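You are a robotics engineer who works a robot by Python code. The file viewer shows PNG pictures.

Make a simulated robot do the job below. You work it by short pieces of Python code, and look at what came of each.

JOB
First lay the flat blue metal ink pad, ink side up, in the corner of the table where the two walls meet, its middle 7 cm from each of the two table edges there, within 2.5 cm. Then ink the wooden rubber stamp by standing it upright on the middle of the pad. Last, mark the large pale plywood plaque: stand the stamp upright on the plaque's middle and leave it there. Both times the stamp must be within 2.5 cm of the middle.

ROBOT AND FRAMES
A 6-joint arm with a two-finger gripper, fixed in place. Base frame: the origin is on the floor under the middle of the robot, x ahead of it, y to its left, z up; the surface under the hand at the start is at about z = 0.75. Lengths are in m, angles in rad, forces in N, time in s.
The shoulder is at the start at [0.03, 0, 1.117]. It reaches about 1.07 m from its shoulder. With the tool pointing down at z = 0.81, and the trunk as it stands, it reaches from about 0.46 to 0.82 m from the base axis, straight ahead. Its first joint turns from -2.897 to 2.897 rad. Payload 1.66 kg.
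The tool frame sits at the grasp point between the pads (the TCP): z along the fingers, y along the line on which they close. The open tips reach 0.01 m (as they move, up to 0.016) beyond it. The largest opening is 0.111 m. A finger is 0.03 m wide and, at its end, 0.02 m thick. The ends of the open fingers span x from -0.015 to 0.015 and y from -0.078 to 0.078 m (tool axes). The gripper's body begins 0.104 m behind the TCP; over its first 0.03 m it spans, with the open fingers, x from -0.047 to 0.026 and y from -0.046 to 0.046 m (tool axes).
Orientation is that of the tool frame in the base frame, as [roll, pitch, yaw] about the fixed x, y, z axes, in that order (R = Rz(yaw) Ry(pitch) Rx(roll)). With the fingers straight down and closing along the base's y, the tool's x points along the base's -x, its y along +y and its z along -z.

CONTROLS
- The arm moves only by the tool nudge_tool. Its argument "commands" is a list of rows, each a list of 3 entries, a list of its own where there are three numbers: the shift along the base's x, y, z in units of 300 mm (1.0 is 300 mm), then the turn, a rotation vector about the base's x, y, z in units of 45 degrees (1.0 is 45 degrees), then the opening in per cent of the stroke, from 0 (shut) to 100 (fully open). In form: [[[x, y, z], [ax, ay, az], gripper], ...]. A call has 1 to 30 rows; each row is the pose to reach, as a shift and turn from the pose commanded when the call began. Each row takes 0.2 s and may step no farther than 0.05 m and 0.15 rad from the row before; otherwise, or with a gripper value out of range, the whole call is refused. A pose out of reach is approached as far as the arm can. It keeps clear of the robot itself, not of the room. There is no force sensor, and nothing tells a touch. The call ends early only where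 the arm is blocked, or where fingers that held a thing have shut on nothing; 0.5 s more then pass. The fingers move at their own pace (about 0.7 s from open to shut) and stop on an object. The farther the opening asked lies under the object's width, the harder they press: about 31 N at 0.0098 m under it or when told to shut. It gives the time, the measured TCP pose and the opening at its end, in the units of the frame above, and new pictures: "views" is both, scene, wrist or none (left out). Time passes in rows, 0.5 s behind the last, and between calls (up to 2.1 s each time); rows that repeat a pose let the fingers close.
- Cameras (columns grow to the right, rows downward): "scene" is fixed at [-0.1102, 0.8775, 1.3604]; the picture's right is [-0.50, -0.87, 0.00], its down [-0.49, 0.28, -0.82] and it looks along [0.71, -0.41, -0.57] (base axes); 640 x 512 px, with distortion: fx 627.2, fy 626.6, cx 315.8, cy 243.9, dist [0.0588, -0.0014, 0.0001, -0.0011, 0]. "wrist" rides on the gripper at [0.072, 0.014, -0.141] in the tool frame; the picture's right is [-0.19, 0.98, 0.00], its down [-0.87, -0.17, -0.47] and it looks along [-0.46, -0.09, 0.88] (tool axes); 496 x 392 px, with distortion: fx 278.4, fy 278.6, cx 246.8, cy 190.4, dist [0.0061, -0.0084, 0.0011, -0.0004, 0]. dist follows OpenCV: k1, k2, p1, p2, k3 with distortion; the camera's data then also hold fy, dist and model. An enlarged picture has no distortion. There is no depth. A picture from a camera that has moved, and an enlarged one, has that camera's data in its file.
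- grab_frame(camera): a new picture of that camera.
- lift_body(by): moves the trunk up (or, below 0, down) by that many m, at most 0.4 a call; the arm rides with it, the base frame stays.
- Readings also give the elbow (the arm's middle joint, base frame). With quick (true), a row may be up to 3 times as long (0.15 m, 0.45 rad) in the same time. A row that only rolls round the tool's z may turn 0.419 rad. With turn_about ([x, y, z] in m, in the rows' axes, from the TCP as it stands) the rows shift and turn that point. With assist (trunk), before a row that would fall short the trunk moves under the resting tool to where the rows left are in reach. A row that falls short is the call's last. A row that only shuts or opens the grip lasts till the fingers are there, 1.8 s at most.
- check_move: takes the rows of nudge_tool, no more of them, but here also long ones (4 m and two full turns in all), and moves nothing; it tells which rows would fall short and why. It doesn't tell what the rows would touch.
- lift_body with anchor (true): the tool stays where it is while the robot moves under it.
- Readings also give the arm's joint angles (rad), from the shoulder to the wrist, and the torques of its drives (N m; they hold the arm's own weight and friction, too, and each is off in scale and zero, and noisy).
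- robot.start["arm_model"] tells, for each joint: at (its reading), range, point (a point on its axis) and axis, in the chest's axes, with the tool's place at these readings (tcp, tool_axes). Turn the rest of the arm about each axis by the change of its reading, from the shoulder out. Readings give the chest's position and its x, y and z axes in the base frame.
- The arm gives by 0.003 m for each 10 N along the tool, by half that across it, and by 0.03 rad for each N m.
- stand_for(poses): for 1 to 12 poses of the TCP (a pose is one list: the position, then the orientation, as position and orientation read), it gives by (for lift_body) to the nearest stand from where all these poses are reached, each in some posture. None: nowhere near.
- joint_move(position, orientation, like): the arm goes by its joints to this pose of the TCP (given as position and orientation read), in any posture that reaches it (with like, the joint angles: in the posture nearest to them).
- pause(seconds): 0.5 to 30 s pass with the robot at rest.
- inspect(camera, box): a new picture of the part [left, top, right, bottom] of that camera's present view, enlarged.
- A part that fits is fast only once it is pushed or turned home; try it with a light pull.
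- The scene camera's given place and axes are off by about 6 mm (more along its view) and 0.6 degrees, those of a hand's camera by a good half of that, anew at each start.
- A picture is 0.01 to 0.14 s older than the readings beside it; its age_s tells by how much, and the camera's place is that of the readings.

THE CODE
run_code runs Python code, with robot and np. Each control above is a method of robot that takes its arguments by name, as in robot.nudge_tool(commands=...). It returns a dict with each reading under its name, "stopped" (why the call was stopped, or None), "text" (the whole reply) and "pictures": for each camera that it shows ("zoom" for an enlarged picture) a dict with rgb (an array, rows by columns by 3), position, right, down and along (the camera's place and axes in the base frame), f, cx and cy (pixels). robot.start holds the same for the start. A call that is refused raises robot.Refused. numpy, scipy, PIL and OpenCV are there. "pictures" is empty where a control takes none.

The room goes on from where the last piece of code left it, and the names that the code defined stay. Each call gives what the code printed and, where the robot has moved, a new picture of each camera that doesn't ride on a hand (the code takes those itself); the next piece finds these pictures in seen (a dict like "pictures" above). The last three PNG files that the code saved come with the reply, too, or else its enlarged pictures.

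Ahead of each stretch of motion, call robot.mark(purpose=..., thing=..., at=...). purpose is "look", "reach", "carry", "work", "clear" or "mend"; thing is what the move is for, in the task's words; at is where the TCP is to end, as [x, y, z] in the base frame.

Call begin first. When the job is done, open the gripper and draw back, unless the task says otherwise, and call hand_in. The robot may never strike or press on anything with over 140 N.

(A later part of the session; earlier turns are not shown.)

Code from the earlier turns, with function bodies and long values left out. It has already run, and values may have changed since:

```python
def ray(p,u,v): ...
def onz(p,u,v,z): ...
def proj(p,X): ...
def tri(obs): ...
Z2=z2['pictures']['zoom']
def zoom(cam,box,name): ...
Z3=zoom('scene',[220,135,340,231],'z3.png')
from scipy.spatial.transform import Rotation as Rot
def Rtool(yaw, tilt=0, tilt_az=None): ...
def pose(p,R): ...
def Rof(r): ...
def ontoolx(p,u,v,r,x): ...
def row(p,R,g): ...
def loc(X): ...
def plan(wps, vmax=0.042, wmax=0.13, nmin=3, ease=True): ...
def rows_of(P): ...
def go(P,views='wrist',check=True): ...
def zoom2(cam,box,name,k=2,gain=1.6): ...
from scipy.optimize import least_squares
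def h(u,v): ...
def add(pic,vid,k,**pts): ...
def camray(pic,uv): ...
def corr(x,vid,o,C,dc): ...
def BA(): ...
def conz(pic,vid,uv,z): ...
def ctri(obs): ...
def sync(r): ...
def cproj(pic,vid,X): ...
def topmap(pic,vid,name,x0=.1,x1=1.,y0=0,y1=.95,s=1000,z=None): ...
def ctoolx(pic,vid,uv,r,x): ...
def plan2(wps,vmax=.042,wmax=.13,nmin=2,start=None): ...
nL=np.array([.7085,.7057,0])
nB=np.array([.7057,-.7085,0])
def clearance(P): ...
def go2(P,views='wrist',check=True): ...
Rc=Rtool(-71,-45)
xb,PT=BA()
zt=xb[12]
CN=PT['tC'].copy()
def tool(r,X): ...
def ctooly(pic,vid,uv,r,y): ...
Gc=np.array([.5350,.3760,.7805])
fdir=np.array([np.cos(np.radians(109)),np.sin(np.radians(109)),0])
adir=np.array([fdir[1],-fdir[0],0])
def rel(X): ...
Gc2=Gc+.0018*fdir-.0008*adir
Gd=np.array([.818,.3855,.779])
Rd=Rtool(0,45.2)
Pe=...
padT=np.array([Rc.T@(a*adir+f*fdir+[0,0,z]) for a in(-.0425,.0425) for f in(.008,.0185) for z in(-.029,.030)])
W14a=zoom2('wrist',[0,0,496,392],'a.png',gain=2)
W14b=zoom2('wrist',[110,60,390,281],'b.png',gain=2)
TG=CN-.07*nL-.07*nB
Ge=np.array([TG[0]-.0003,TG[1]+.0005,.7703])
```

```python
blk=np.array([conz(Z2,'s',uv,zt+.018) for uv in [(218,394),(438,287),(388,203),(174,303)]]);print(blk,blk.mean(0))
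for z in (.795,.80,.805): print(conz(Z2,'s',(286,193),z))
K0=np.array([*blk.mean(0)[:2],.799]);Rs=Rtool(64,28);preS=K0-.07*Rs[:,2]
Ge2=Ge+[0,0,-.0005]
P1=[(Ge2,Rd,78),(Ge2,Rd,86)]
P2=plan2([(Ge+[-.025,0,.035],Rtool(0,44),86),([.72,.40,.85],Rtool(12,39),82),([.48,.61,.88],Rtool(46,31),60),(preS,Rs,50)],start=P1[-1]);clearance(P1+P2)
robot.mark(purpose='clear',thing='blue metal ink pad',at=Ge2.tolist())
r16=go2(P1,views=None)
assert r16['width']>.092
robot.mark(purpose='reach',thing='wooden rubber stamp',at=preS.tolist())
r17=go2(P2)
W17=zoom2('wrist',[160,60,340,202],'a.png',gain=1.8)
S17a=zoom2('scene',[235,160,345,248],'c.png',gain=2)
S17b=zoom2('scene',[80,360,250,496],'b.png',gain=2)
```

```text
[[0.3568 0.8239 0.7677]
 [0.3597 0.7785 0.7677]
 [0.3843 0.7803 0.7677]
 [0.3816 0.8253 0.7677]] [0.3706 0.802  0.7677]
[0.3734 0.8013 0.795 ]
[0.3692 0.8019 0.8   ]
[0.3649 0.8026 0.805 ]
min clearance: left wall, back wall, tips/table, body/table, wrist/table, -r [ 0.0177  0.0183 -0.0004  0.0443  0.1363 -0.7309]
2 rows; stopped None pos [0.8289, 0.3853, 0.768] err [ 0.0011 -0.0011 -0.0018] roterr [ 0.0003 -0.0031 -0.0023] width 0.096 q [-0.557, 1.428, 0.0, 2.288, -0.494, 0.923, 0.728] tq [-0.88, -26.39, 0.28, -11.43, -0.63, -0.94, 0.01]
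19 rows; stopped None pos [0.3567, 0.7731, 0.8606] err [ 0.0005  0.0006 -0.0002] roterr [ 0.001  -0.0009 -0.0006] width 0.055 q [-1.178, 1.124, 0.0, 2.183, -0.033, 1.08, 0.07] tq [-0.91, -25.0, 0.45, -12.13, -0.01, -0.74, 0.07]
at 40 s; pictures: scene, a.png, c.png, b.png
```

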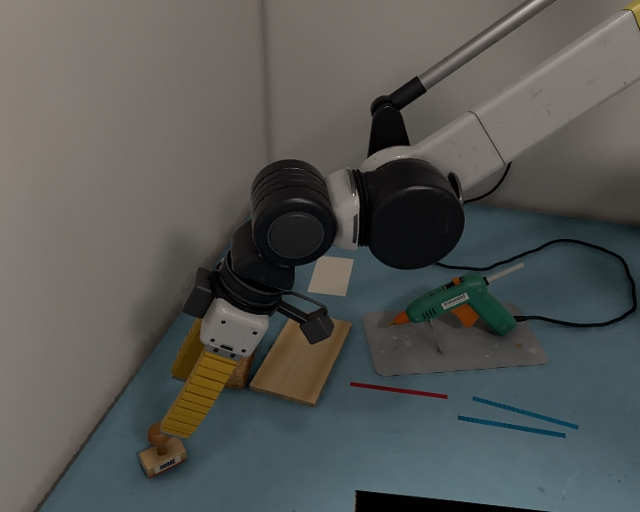

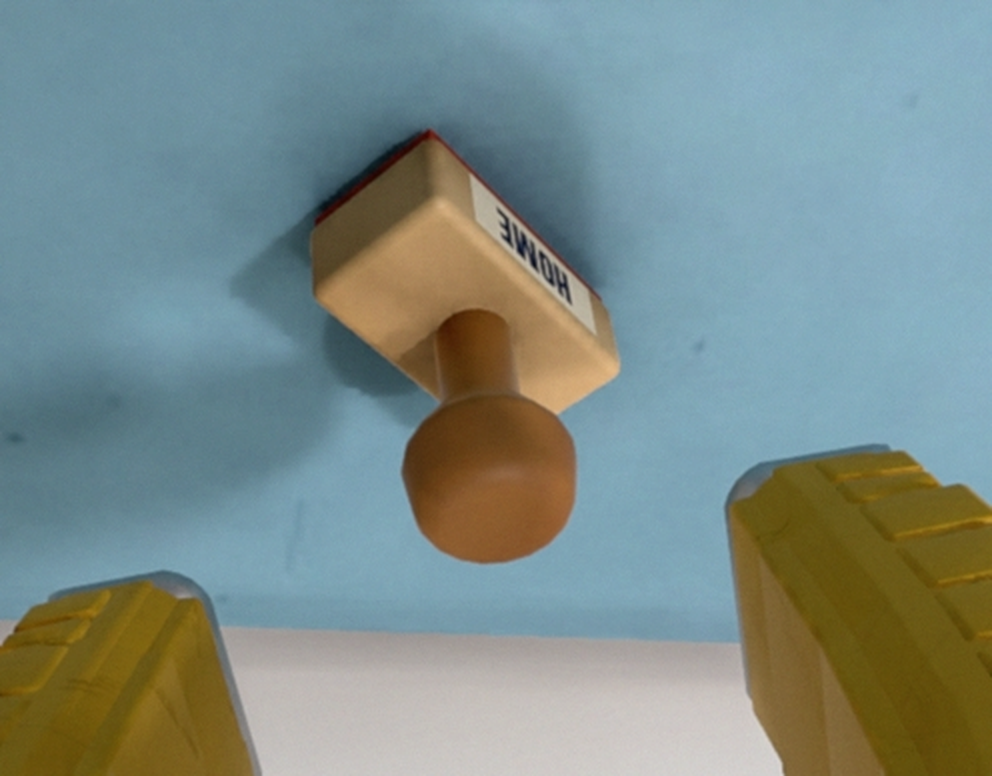

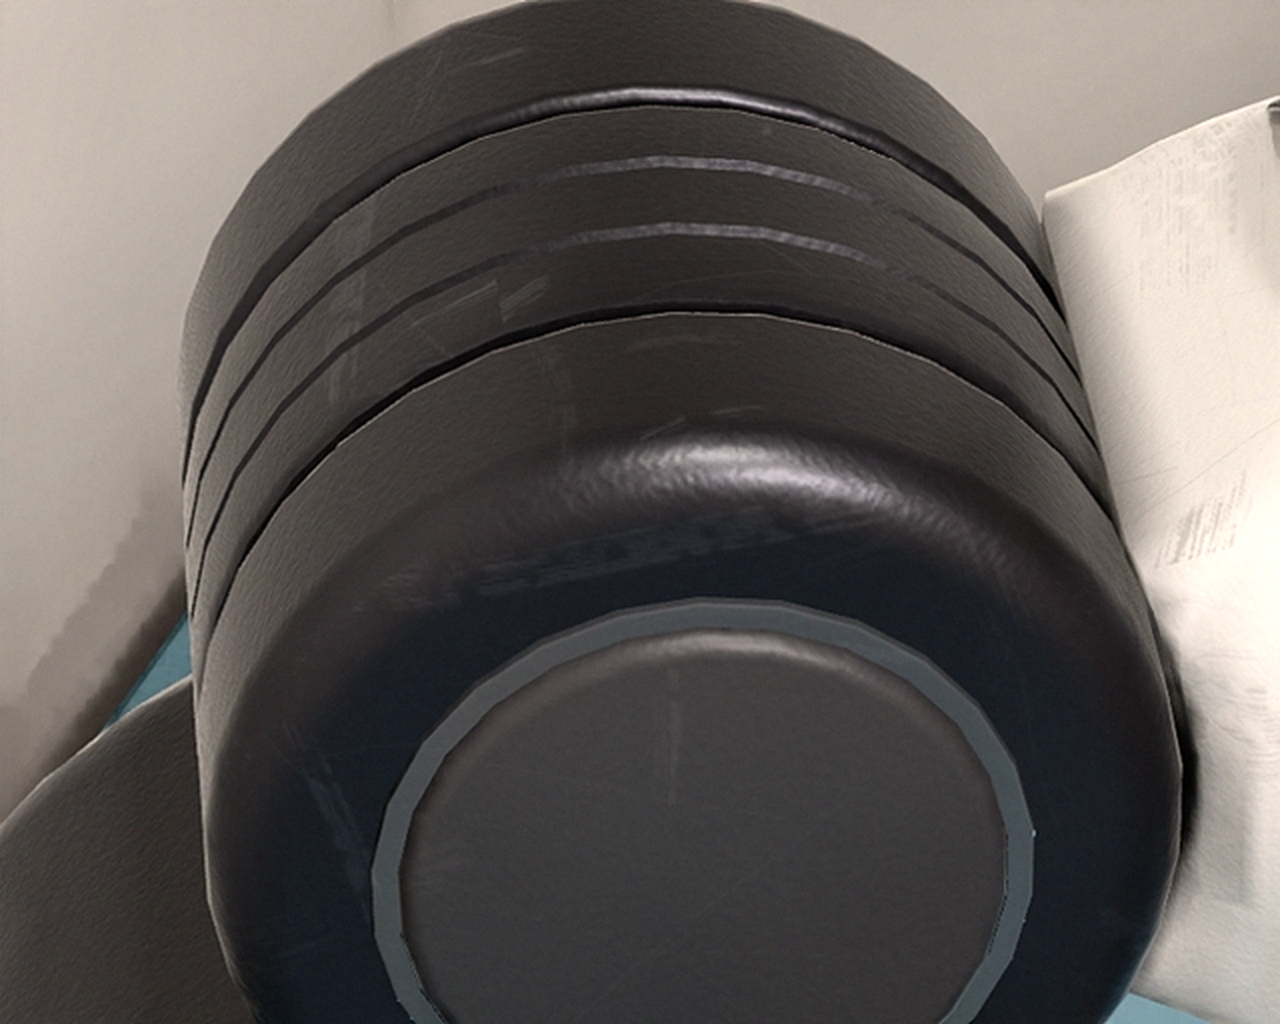

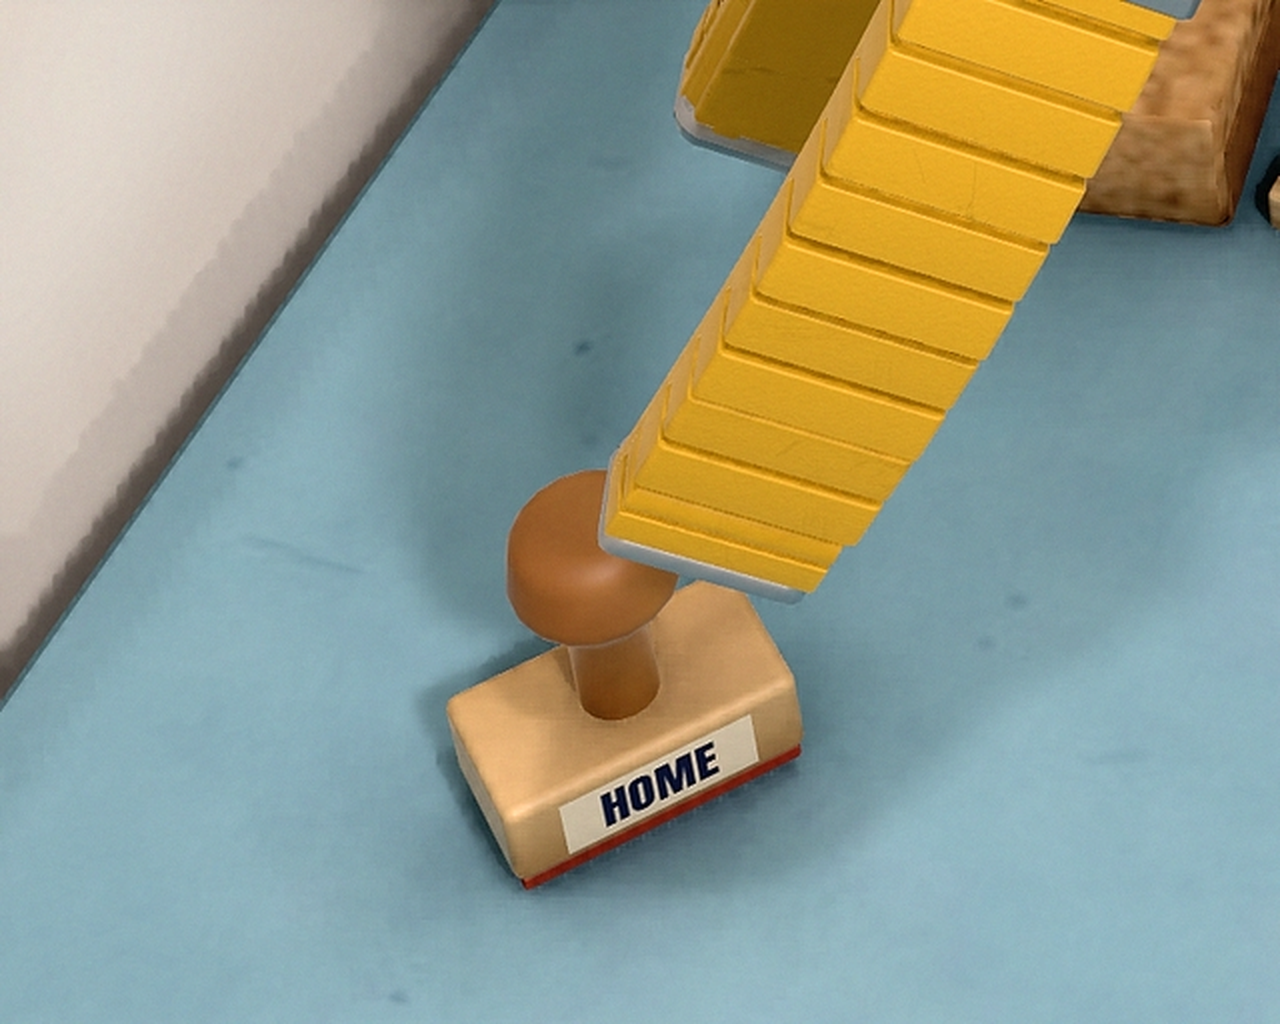

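```python
print('knob',ctri([(Z2,'s',(286,193)),(W17,'x',h(489,477))]))
print('rubber corner',ctri([(S17b,'s',h(801,753)),(W17,'x',h(429,129))]))
print('label',ctri([(S17b,'s',h(751,714)),(W17,'x',h(475,219))]),ctri([(S17b,'s',h(559,805)),(W17,'x',h(596,336))]))
print('dots',ctri([(S17b,'s',h(582,348)),(W17,'x',h(14,438))]),ctri([(S17b,'s',h(398,997)),(W17,'x',h(699,346))]))
KN=ctri([(Z2,'s',(286,193)),(W17,'x',h(489,477))])[0]
print('dia',174/2/W17['f']*((KN-W17['position'])@W17['along']))
print('wrist only',conz(W17,'x',h(489,477),KN[2]),conz(W17,'x',h(489,468),KN[2]),(conz(W17,'x',h(312,296),.768)+conz(W17,'x',h(622,372),.768))/2)
```

```text
knob (array([0.3702, 0.8016, 0.7979]), [0.0006, 0.0006])
rubber corner (array([0.36  , 0.7793, 0.75  ]), [0.0006, 0.0007])
label (array([0.3581, 0.786 , 0.7658]), [0.0007, 0.0007]) (array([0.356 , 0.8159, 0.7662]), [0.0008, 0.0008])
dots (array([0.4563, 0.7836, 0.7476]), [0.0004, 0.0004]) (array([0.3496, 0.8445, 0.7485]), [0.0007, 0.0007])
dia 0.025315684971266496
wrist only [0.3695 0.8013 0.7979] [0.3684 0.7998 0.7979] [0.3693 0.8015 0.768 ]
at 40 s; pictures: none, as the robot has not moved
```

```python
KN=np.array([.3695,.8012,.7972]);Gs=KN+.003*Rs[:,2]+[-.0003,-.0003,.0005]
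robot.mark(purpose='reach',thing='wooden rubber stamp',at=Gs.tolist())
r18=go2(plan2([(Gs,Rs,42)],vmax=.025)+[(Gs,Rs,15)])
W18=zoom2('wrist',[160,60,340,202],'a.png',gain=1.8)
S18b=zoom2('scene',[100,380,240,492],'b.png',gain=2)
```

```text
7 rows; stopped None pos [0.3706, 0.8017, 0.7937] err [ 0.0008 -0.0005 -0.0014] roterr [-0.0026  0.0007  0.0003] width 0.0181 q [-1.178, 1.342, 0.0, 2.147, -0.033, 1.084, 0.07] tq [-0.61, -27.11, 0.45, -12.37, 0.07, -0.86, 0.0]
at 42 s; pictures: scene, a.png, b.png
```

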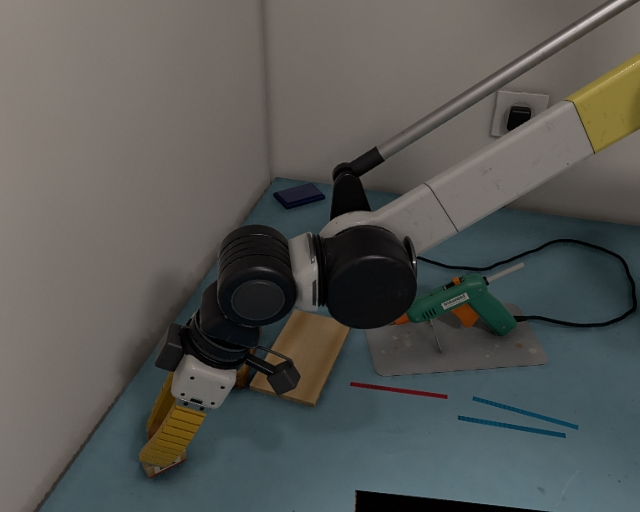

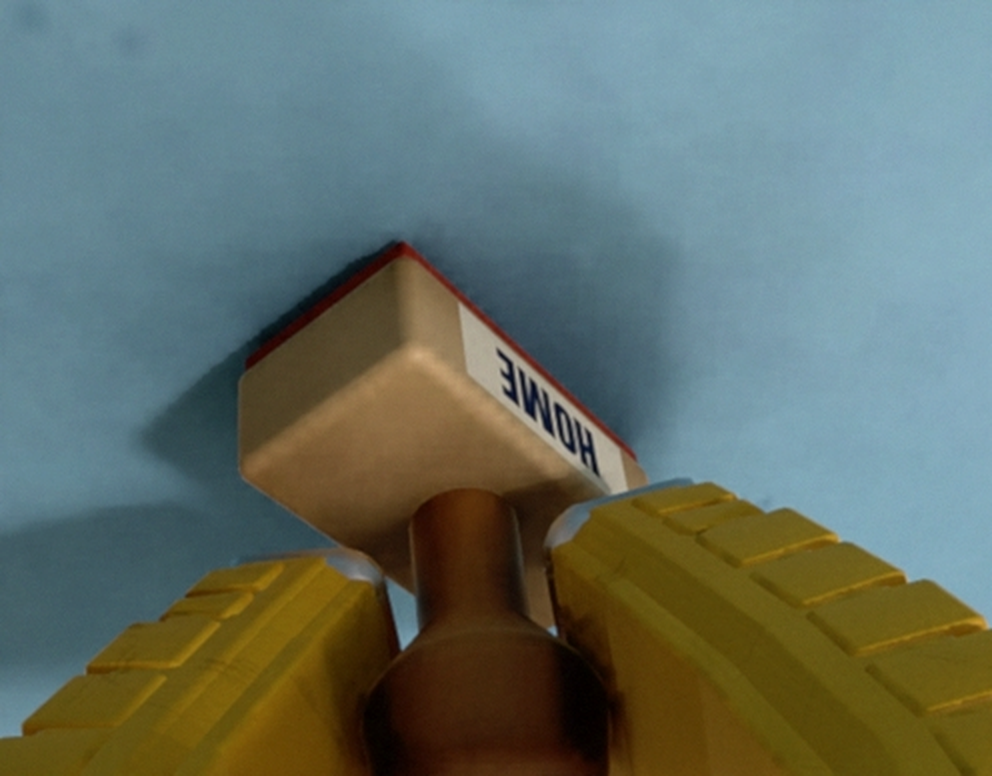

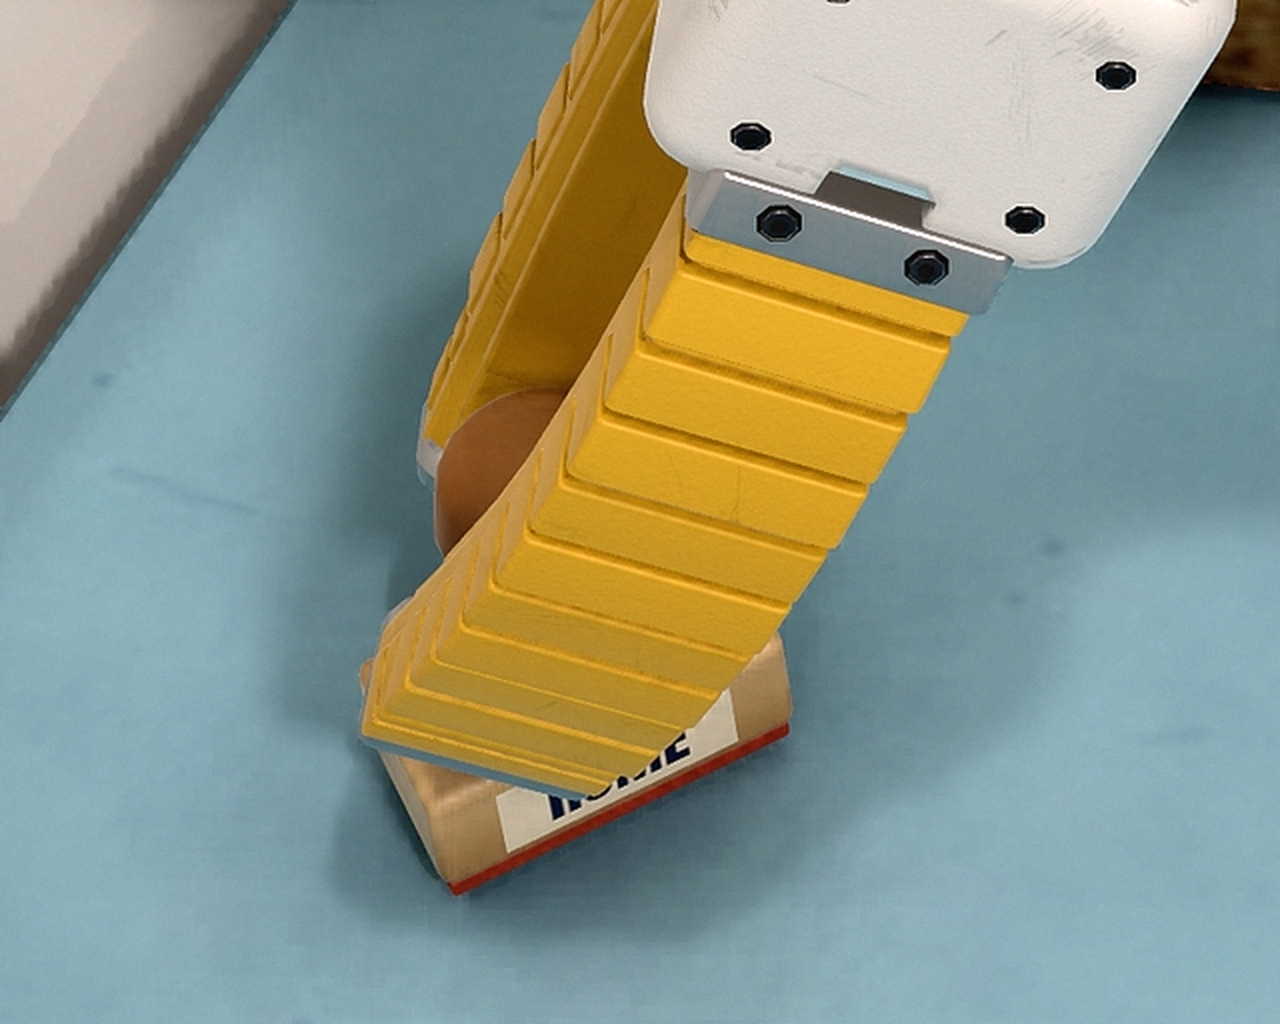

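```python
r19=go2([(Gs,Rs,11.5)])
W19=zoom2('wrist',[160,80,340,222],'a.png',gain=1.8)
S19b=zoom2('scene',[100,380,240,492],'b.png',gain=2)
S19a=zoom2('scene',[240,155,346,240],'c.png',gain=2.2)
```

```text
1 rows; stopped None pos [0.3706, 0.8018, 0.7937] err [ 0.0008 -0.0004 -0.0014] roterr [-0.0034 -0.0009 -0.0006] width 0.0134 q [-1.178, 1.342, 0.0, 2.147, -0.033, 1.084, 0.07] tq [-0.64, -27.11, 0.53, -12.42, 0.13, -0.81, 0.03]
at 43 s; pictures: scene, a.png, b.png, c.png
```

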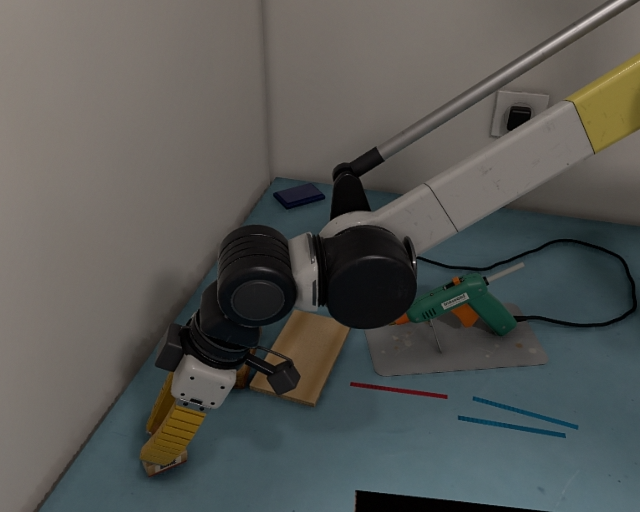

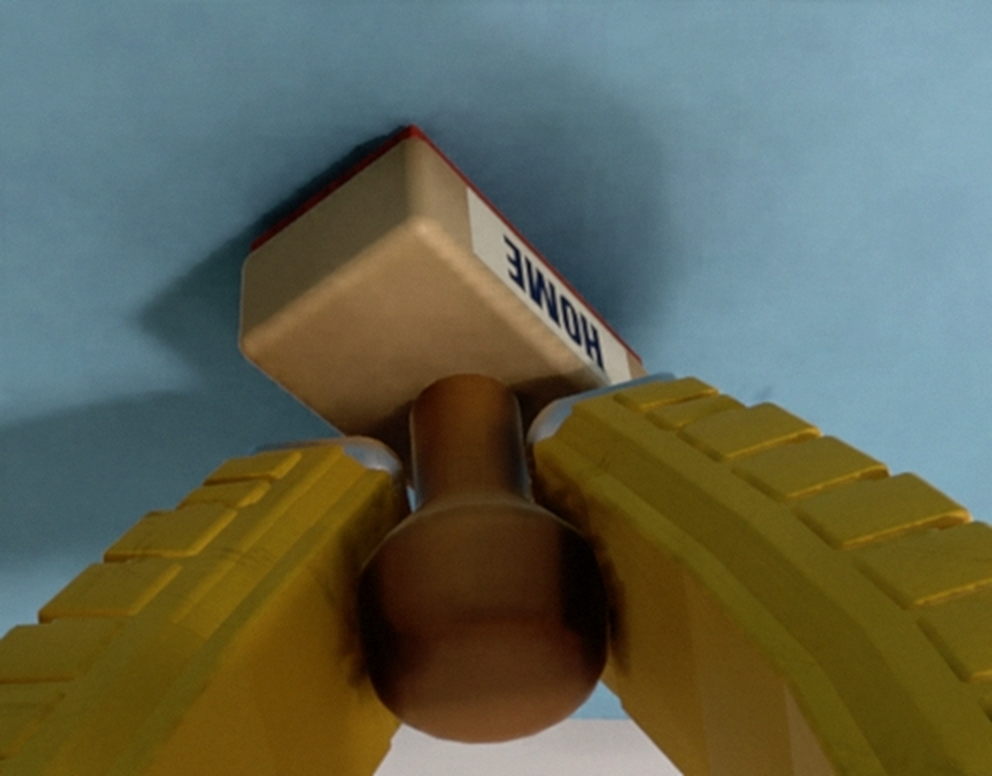

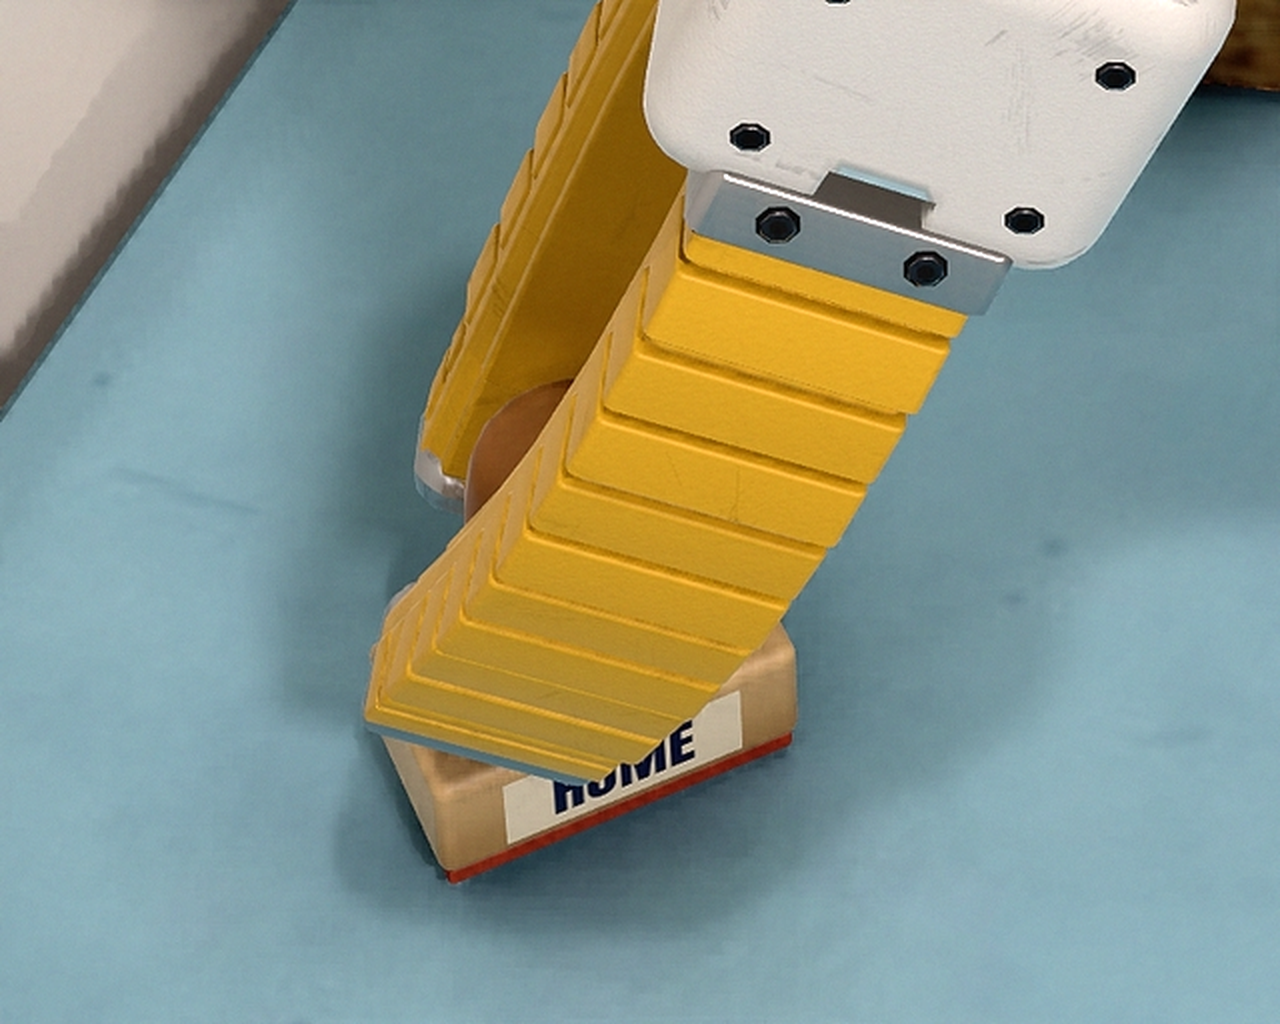

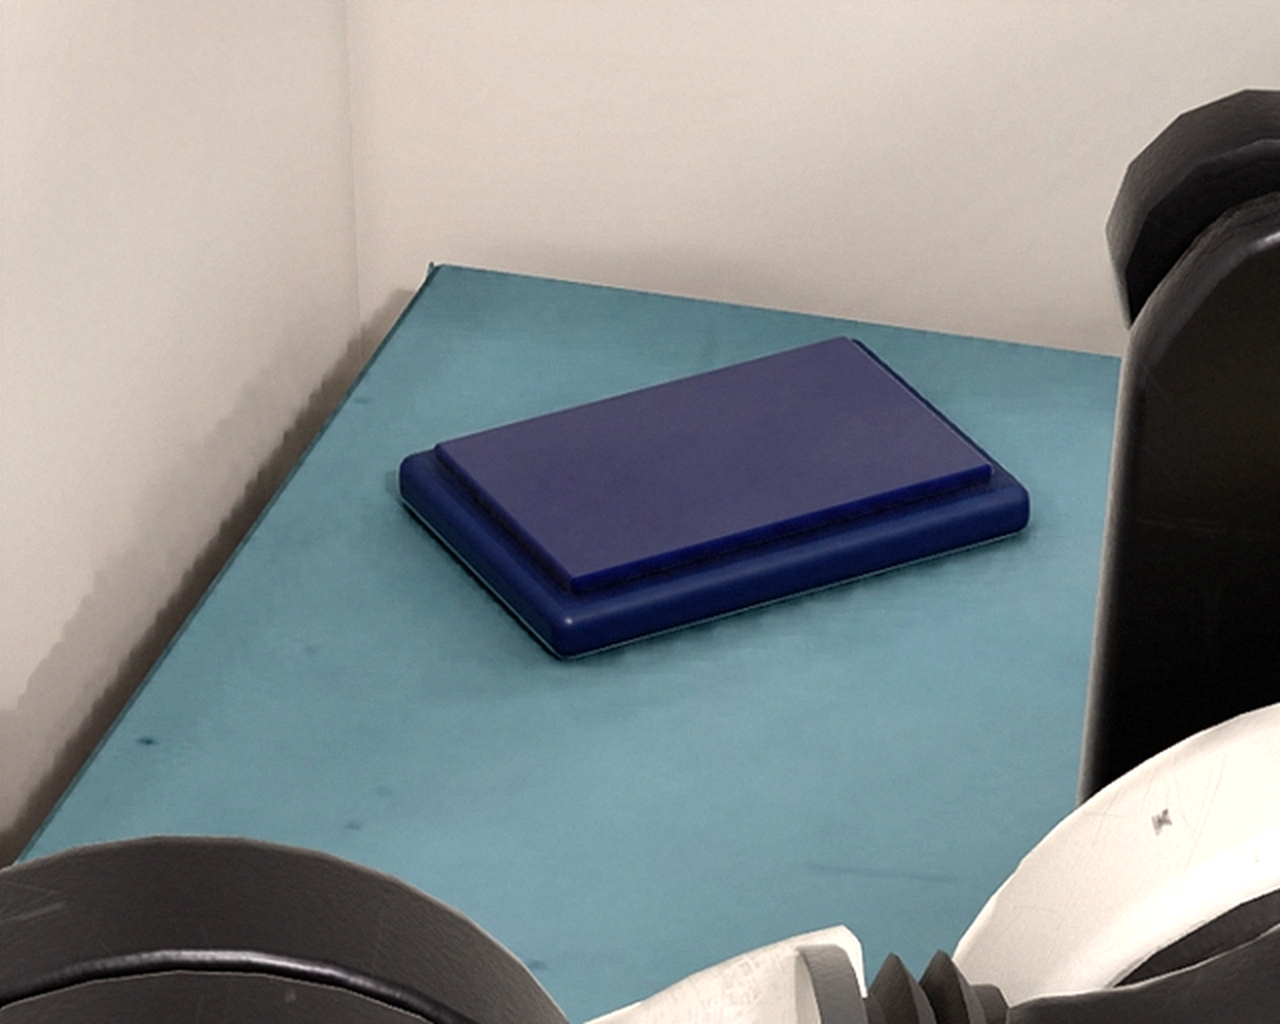

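```python
pk=np.array([conz(S19a,'s',h(*uv),zt+.0122) for uv in [(436,445),(847,336),(992,463),(573,577)]]);PADC=pk.mean(0)
c0=conz(S19a,'s',h(435,264),zt);print('pad centre',PADC,'from edges',(c0-PADC)@nL,(c0-PADC)@nB)
# stamp model from the view at r17 (standing)
M={'r0':conz(W17,'x',h(429,129),zt+.0005),'r1':conz(W17,'x',h(316,219),zt+.0005),'r2':conz(W17,'x',h(601,297),zt+.0005),
   'l0':conz(W17,'x',h(475,219),.766),'k':conz(W17,'x',h(489,477),.7977)}
print(M)
def fit(obs,r):
    def res(x):
        R=[]
        for n,pic,vid,uv,off in obs:
            X=Rot.from_rotvec(x[3:]).apply(M[n]-M['k'])+M['k']+x[:3]+off;o,d=corr(xb,vid,*camray(pic,uv));R+=list(np.cross(X-o,d)*1000)
        return R
    s=least_squares(res,np.zeros(6),x_scale=.001);print('shift',s.x[:3],'rot deg',np.degrees(s.x[3:]),'rms',np.sqrt(2*s.cost/len(obs)));return s.x
o0=conz(S17b,'s',h(801,753),zt+.0005)-M['r0'];o2=conz(S17b,'s',h(527,890),zt+.0005)-M['r2'];print(o0,o2)
fit([('r0',W18,'x',h(402,241),0),('r1',W18,'x',h(246,362),0),('r2',W18,'x',h(636,455),0),('r0',S18b,'s',h(790,732),o0),('r2',S18b,'s',h(456,896),o2),('l0',W18,'x',h(467,374),0)],r18)
x19=fit([('r0',W19,'x',h(412,124),0),('r1',W19,'x',h(251,245),0),('r2',W19,'x',h(642,359),0),('k',W19,'x',h(483,622),0),('l0',W19,'x',h(472,250),0),('r0',S19b,'s',h(792,742),o0),('r2',S19b,'s',h(453,885),o2)],r19)
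```

```text
pad centre [0.8268 0.3848 0.7619] from edges 0.07148320037336595 0.0700580756010883
{'r0': array([0.3593, 0.7789, 0.7502]), 'r1': array([0.3825, 0.7805, 0.7502]), 'r2': array([0.356 , 0.8223, 0.7502]), 'l0': array([0.3573, 0.7855, 0.766 ]), 'k': array([0.3696, 0.8015, 0.7977])}
[0.0014 0.0005 0.    ] [0.0016 0.0007 0.    ]
shift [-0.0009 -0.      0.0011] rot deg [ 0.2609 -0.7993 -0.2411] rms 0.22946280417023696
shift [-0.0026 -0.0036  0.0023] rot deg [ 4.3723 -1.7804 -1.4333] rms 0.1445054589600074
at 43 s; pictures: none, as the robot has not moved
```

```python
Rs2=Rtool(90,28)
K1=M['k']+[-.001,0,0]
Gs2=K1+.0125*Rs2[:,2]+.0035*Rs2[:,0]+[-.0008,.0004,.0012];print(Gs2)
P=[(Gs,Rs,38)];P+=plan2([(Gs2,Rs2,38)],start=P[-1],wmax=.13);clearance(P)
robot.mark(purpose='mend',thing='wooden rubber stamp',at=Gs2.tolist())
r20=go2(P)
W20=zoom2('wrist',[160,80,340,222],'a.png',gain=1.8)
S20b=zoom2('scene',[100,380,240,492],'b.png',gain=2)
```

```text
[0.3678 0.8046 0.7862]
min clearance: left wall, back wall, tips/table, body/table, wrist/table, -r [ 0.0677  0.5209  0.0172  0.1088  0.1973 -0.7658]
7 rows; stopped None pos [0.3686, 0.8036, 0.7864] err [ 0.0008 -0.001   0.0002] roterr [ 0.0003  0.0005 -0.0019] width 0.0434 q [-1.112, 1.393, 0.0, 2.11, 0.232, 1.134, -0.508] tq [-1.6, -27.3, 0.61, -12.5, 0.56, -0.69, 0.02]
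at 45 s; pictures: scene, a.png, b.png
```

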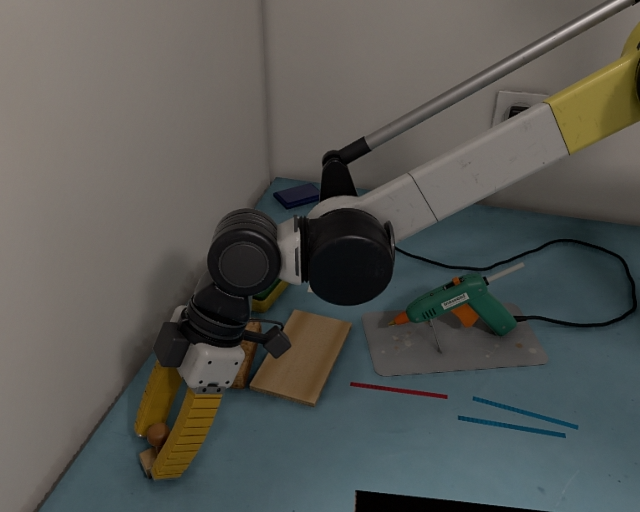

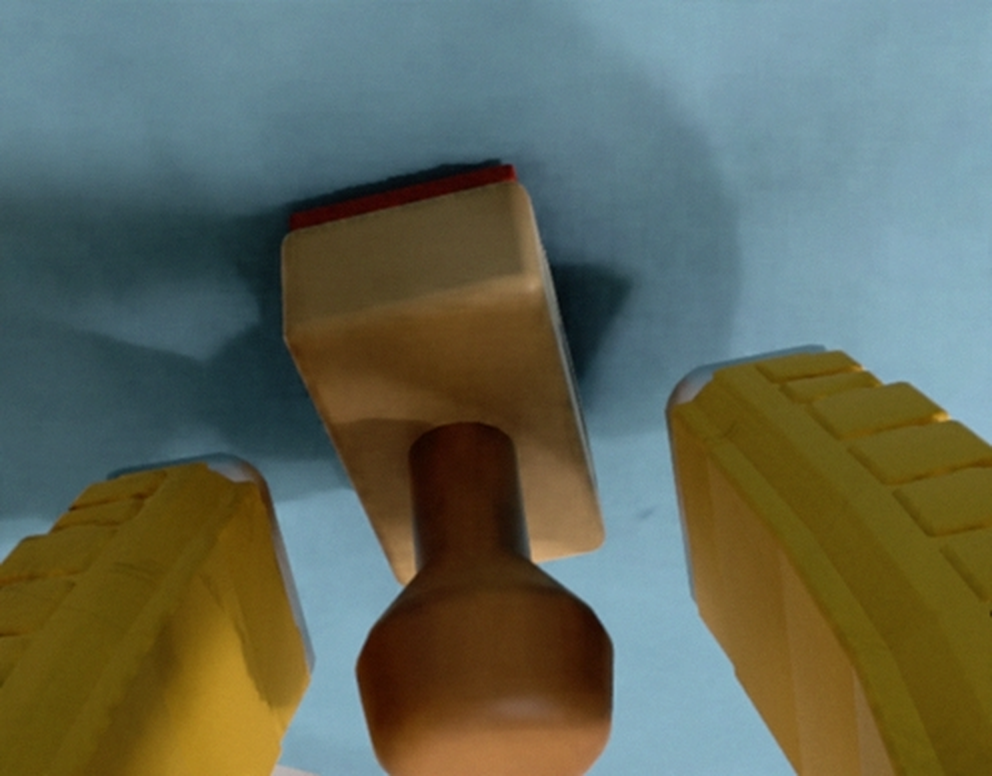

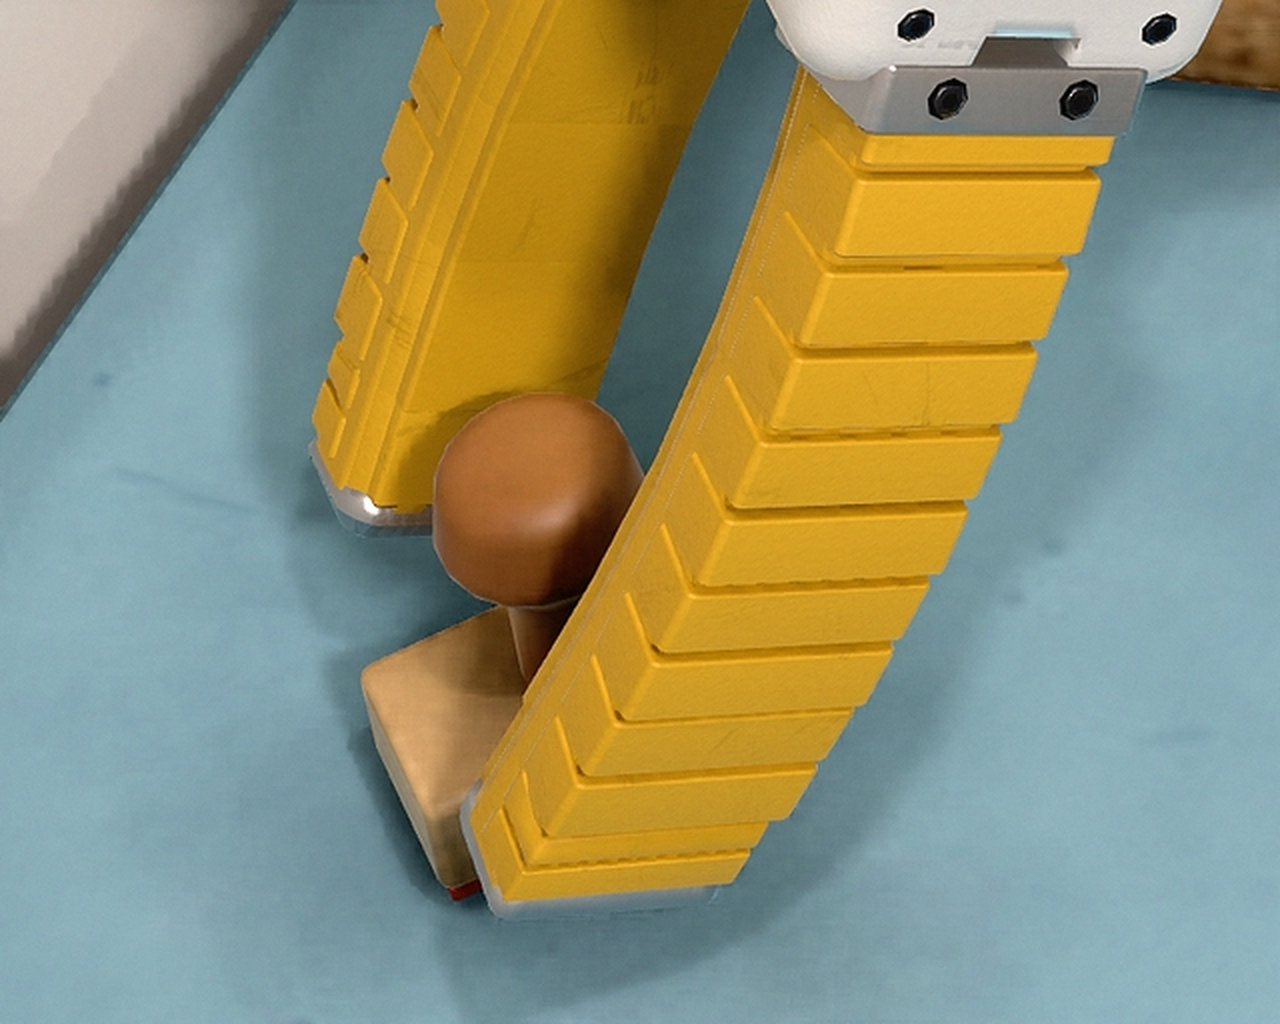

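```python
Gs3=Gs2+[0,-.0007,-.001]
robot.mark(purpose='reach',thing='wooden rubber stamp',at=Gs3.tolist())
r21=go2([(Gs3,Rs2,25),(Gs3,Rs2,3.5)])
W21=zoom2('wrist',[160,90,340,232],'a.png',gain=1.8)
S21b=zoom2('scene',[100,380,240,492],'b.png',gain=2)
```

```text
2 rows; stopped None pos [0.3688, 0.8032, 0.786] err [ 0.001  -0.0007  0.0008] roterr [ 0.0003  0.0005 -0.0019] width 0.013 q [-1.114, 1.393, 0.0, 2.108, 0.229, 1.136, -0.506] tq [-0.59, -25.47, 0.55, -10.93, -0.05, -0.11, -0.02]
at 46 s; pictures: scene, a.png, b.png
```

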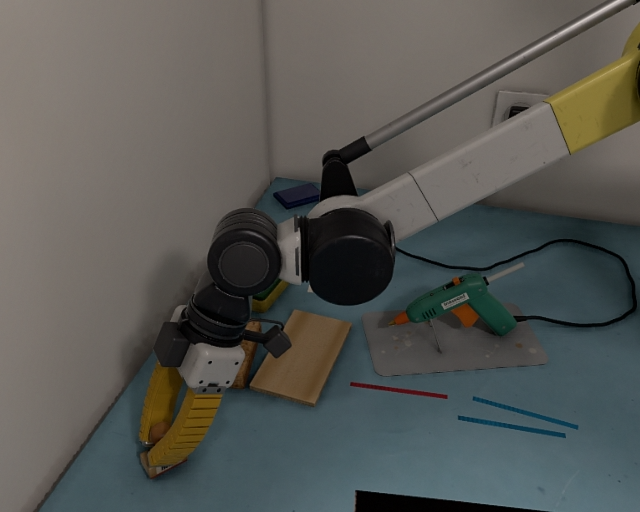

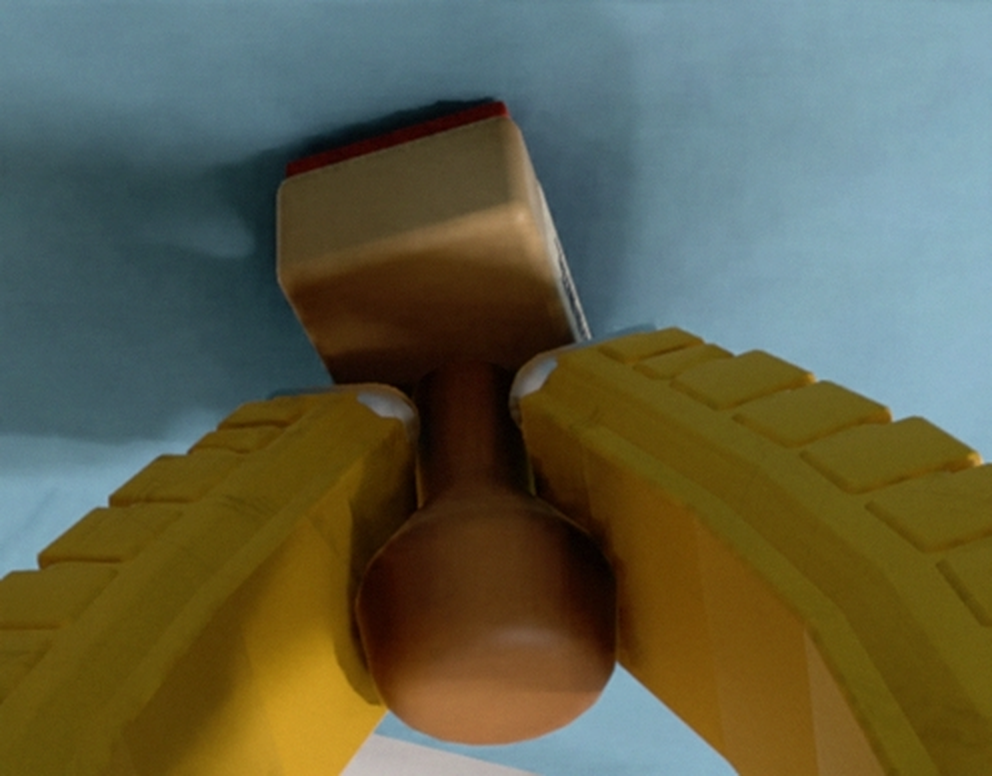

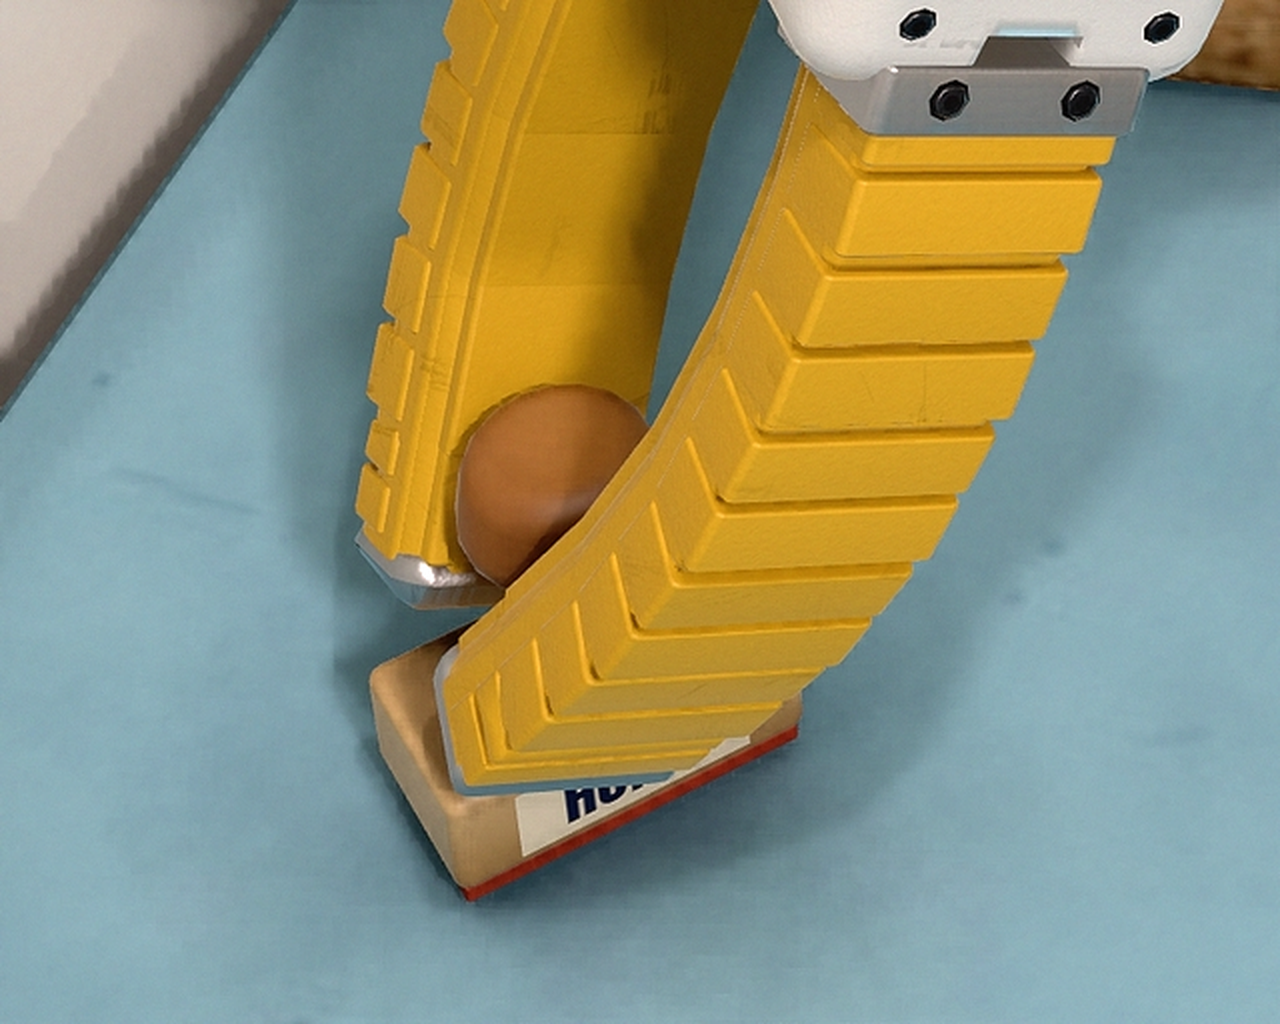

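```python
L2=np.array([.372,.785,.835])
robot.mark(purpose='carry',thing='wooden rubber stamp',at=L2.tolist())
r22=go2(plan2([(Gs3+[0,-.001,.018],Rs2,3.5),(L2,Rtool(87,28),3.5)],vmax=.022))
W22=zoom2('wrist',[160,90,340,232],'a.png',gain=1.8)
S22b=zoom2('scene',[100,360,240,472],'b.png',gain=2)
```

```text
5 rows; stopped None pos [0.3737, 0.7851, 0.8331] err [ 0.0017  0.0001 -0.0019] roterr [ 0.0061 -0.0035  0.0025] width 0.013 q [-1.103, 1.241, 0.0, 2.135, 0.215, 1.122, -0.469] tq [-0.9, -26.86, 0.32, -12.43, 0.44, -0.88, -0.04]
at 47 s; pictures: scene, a.png, b.png
```

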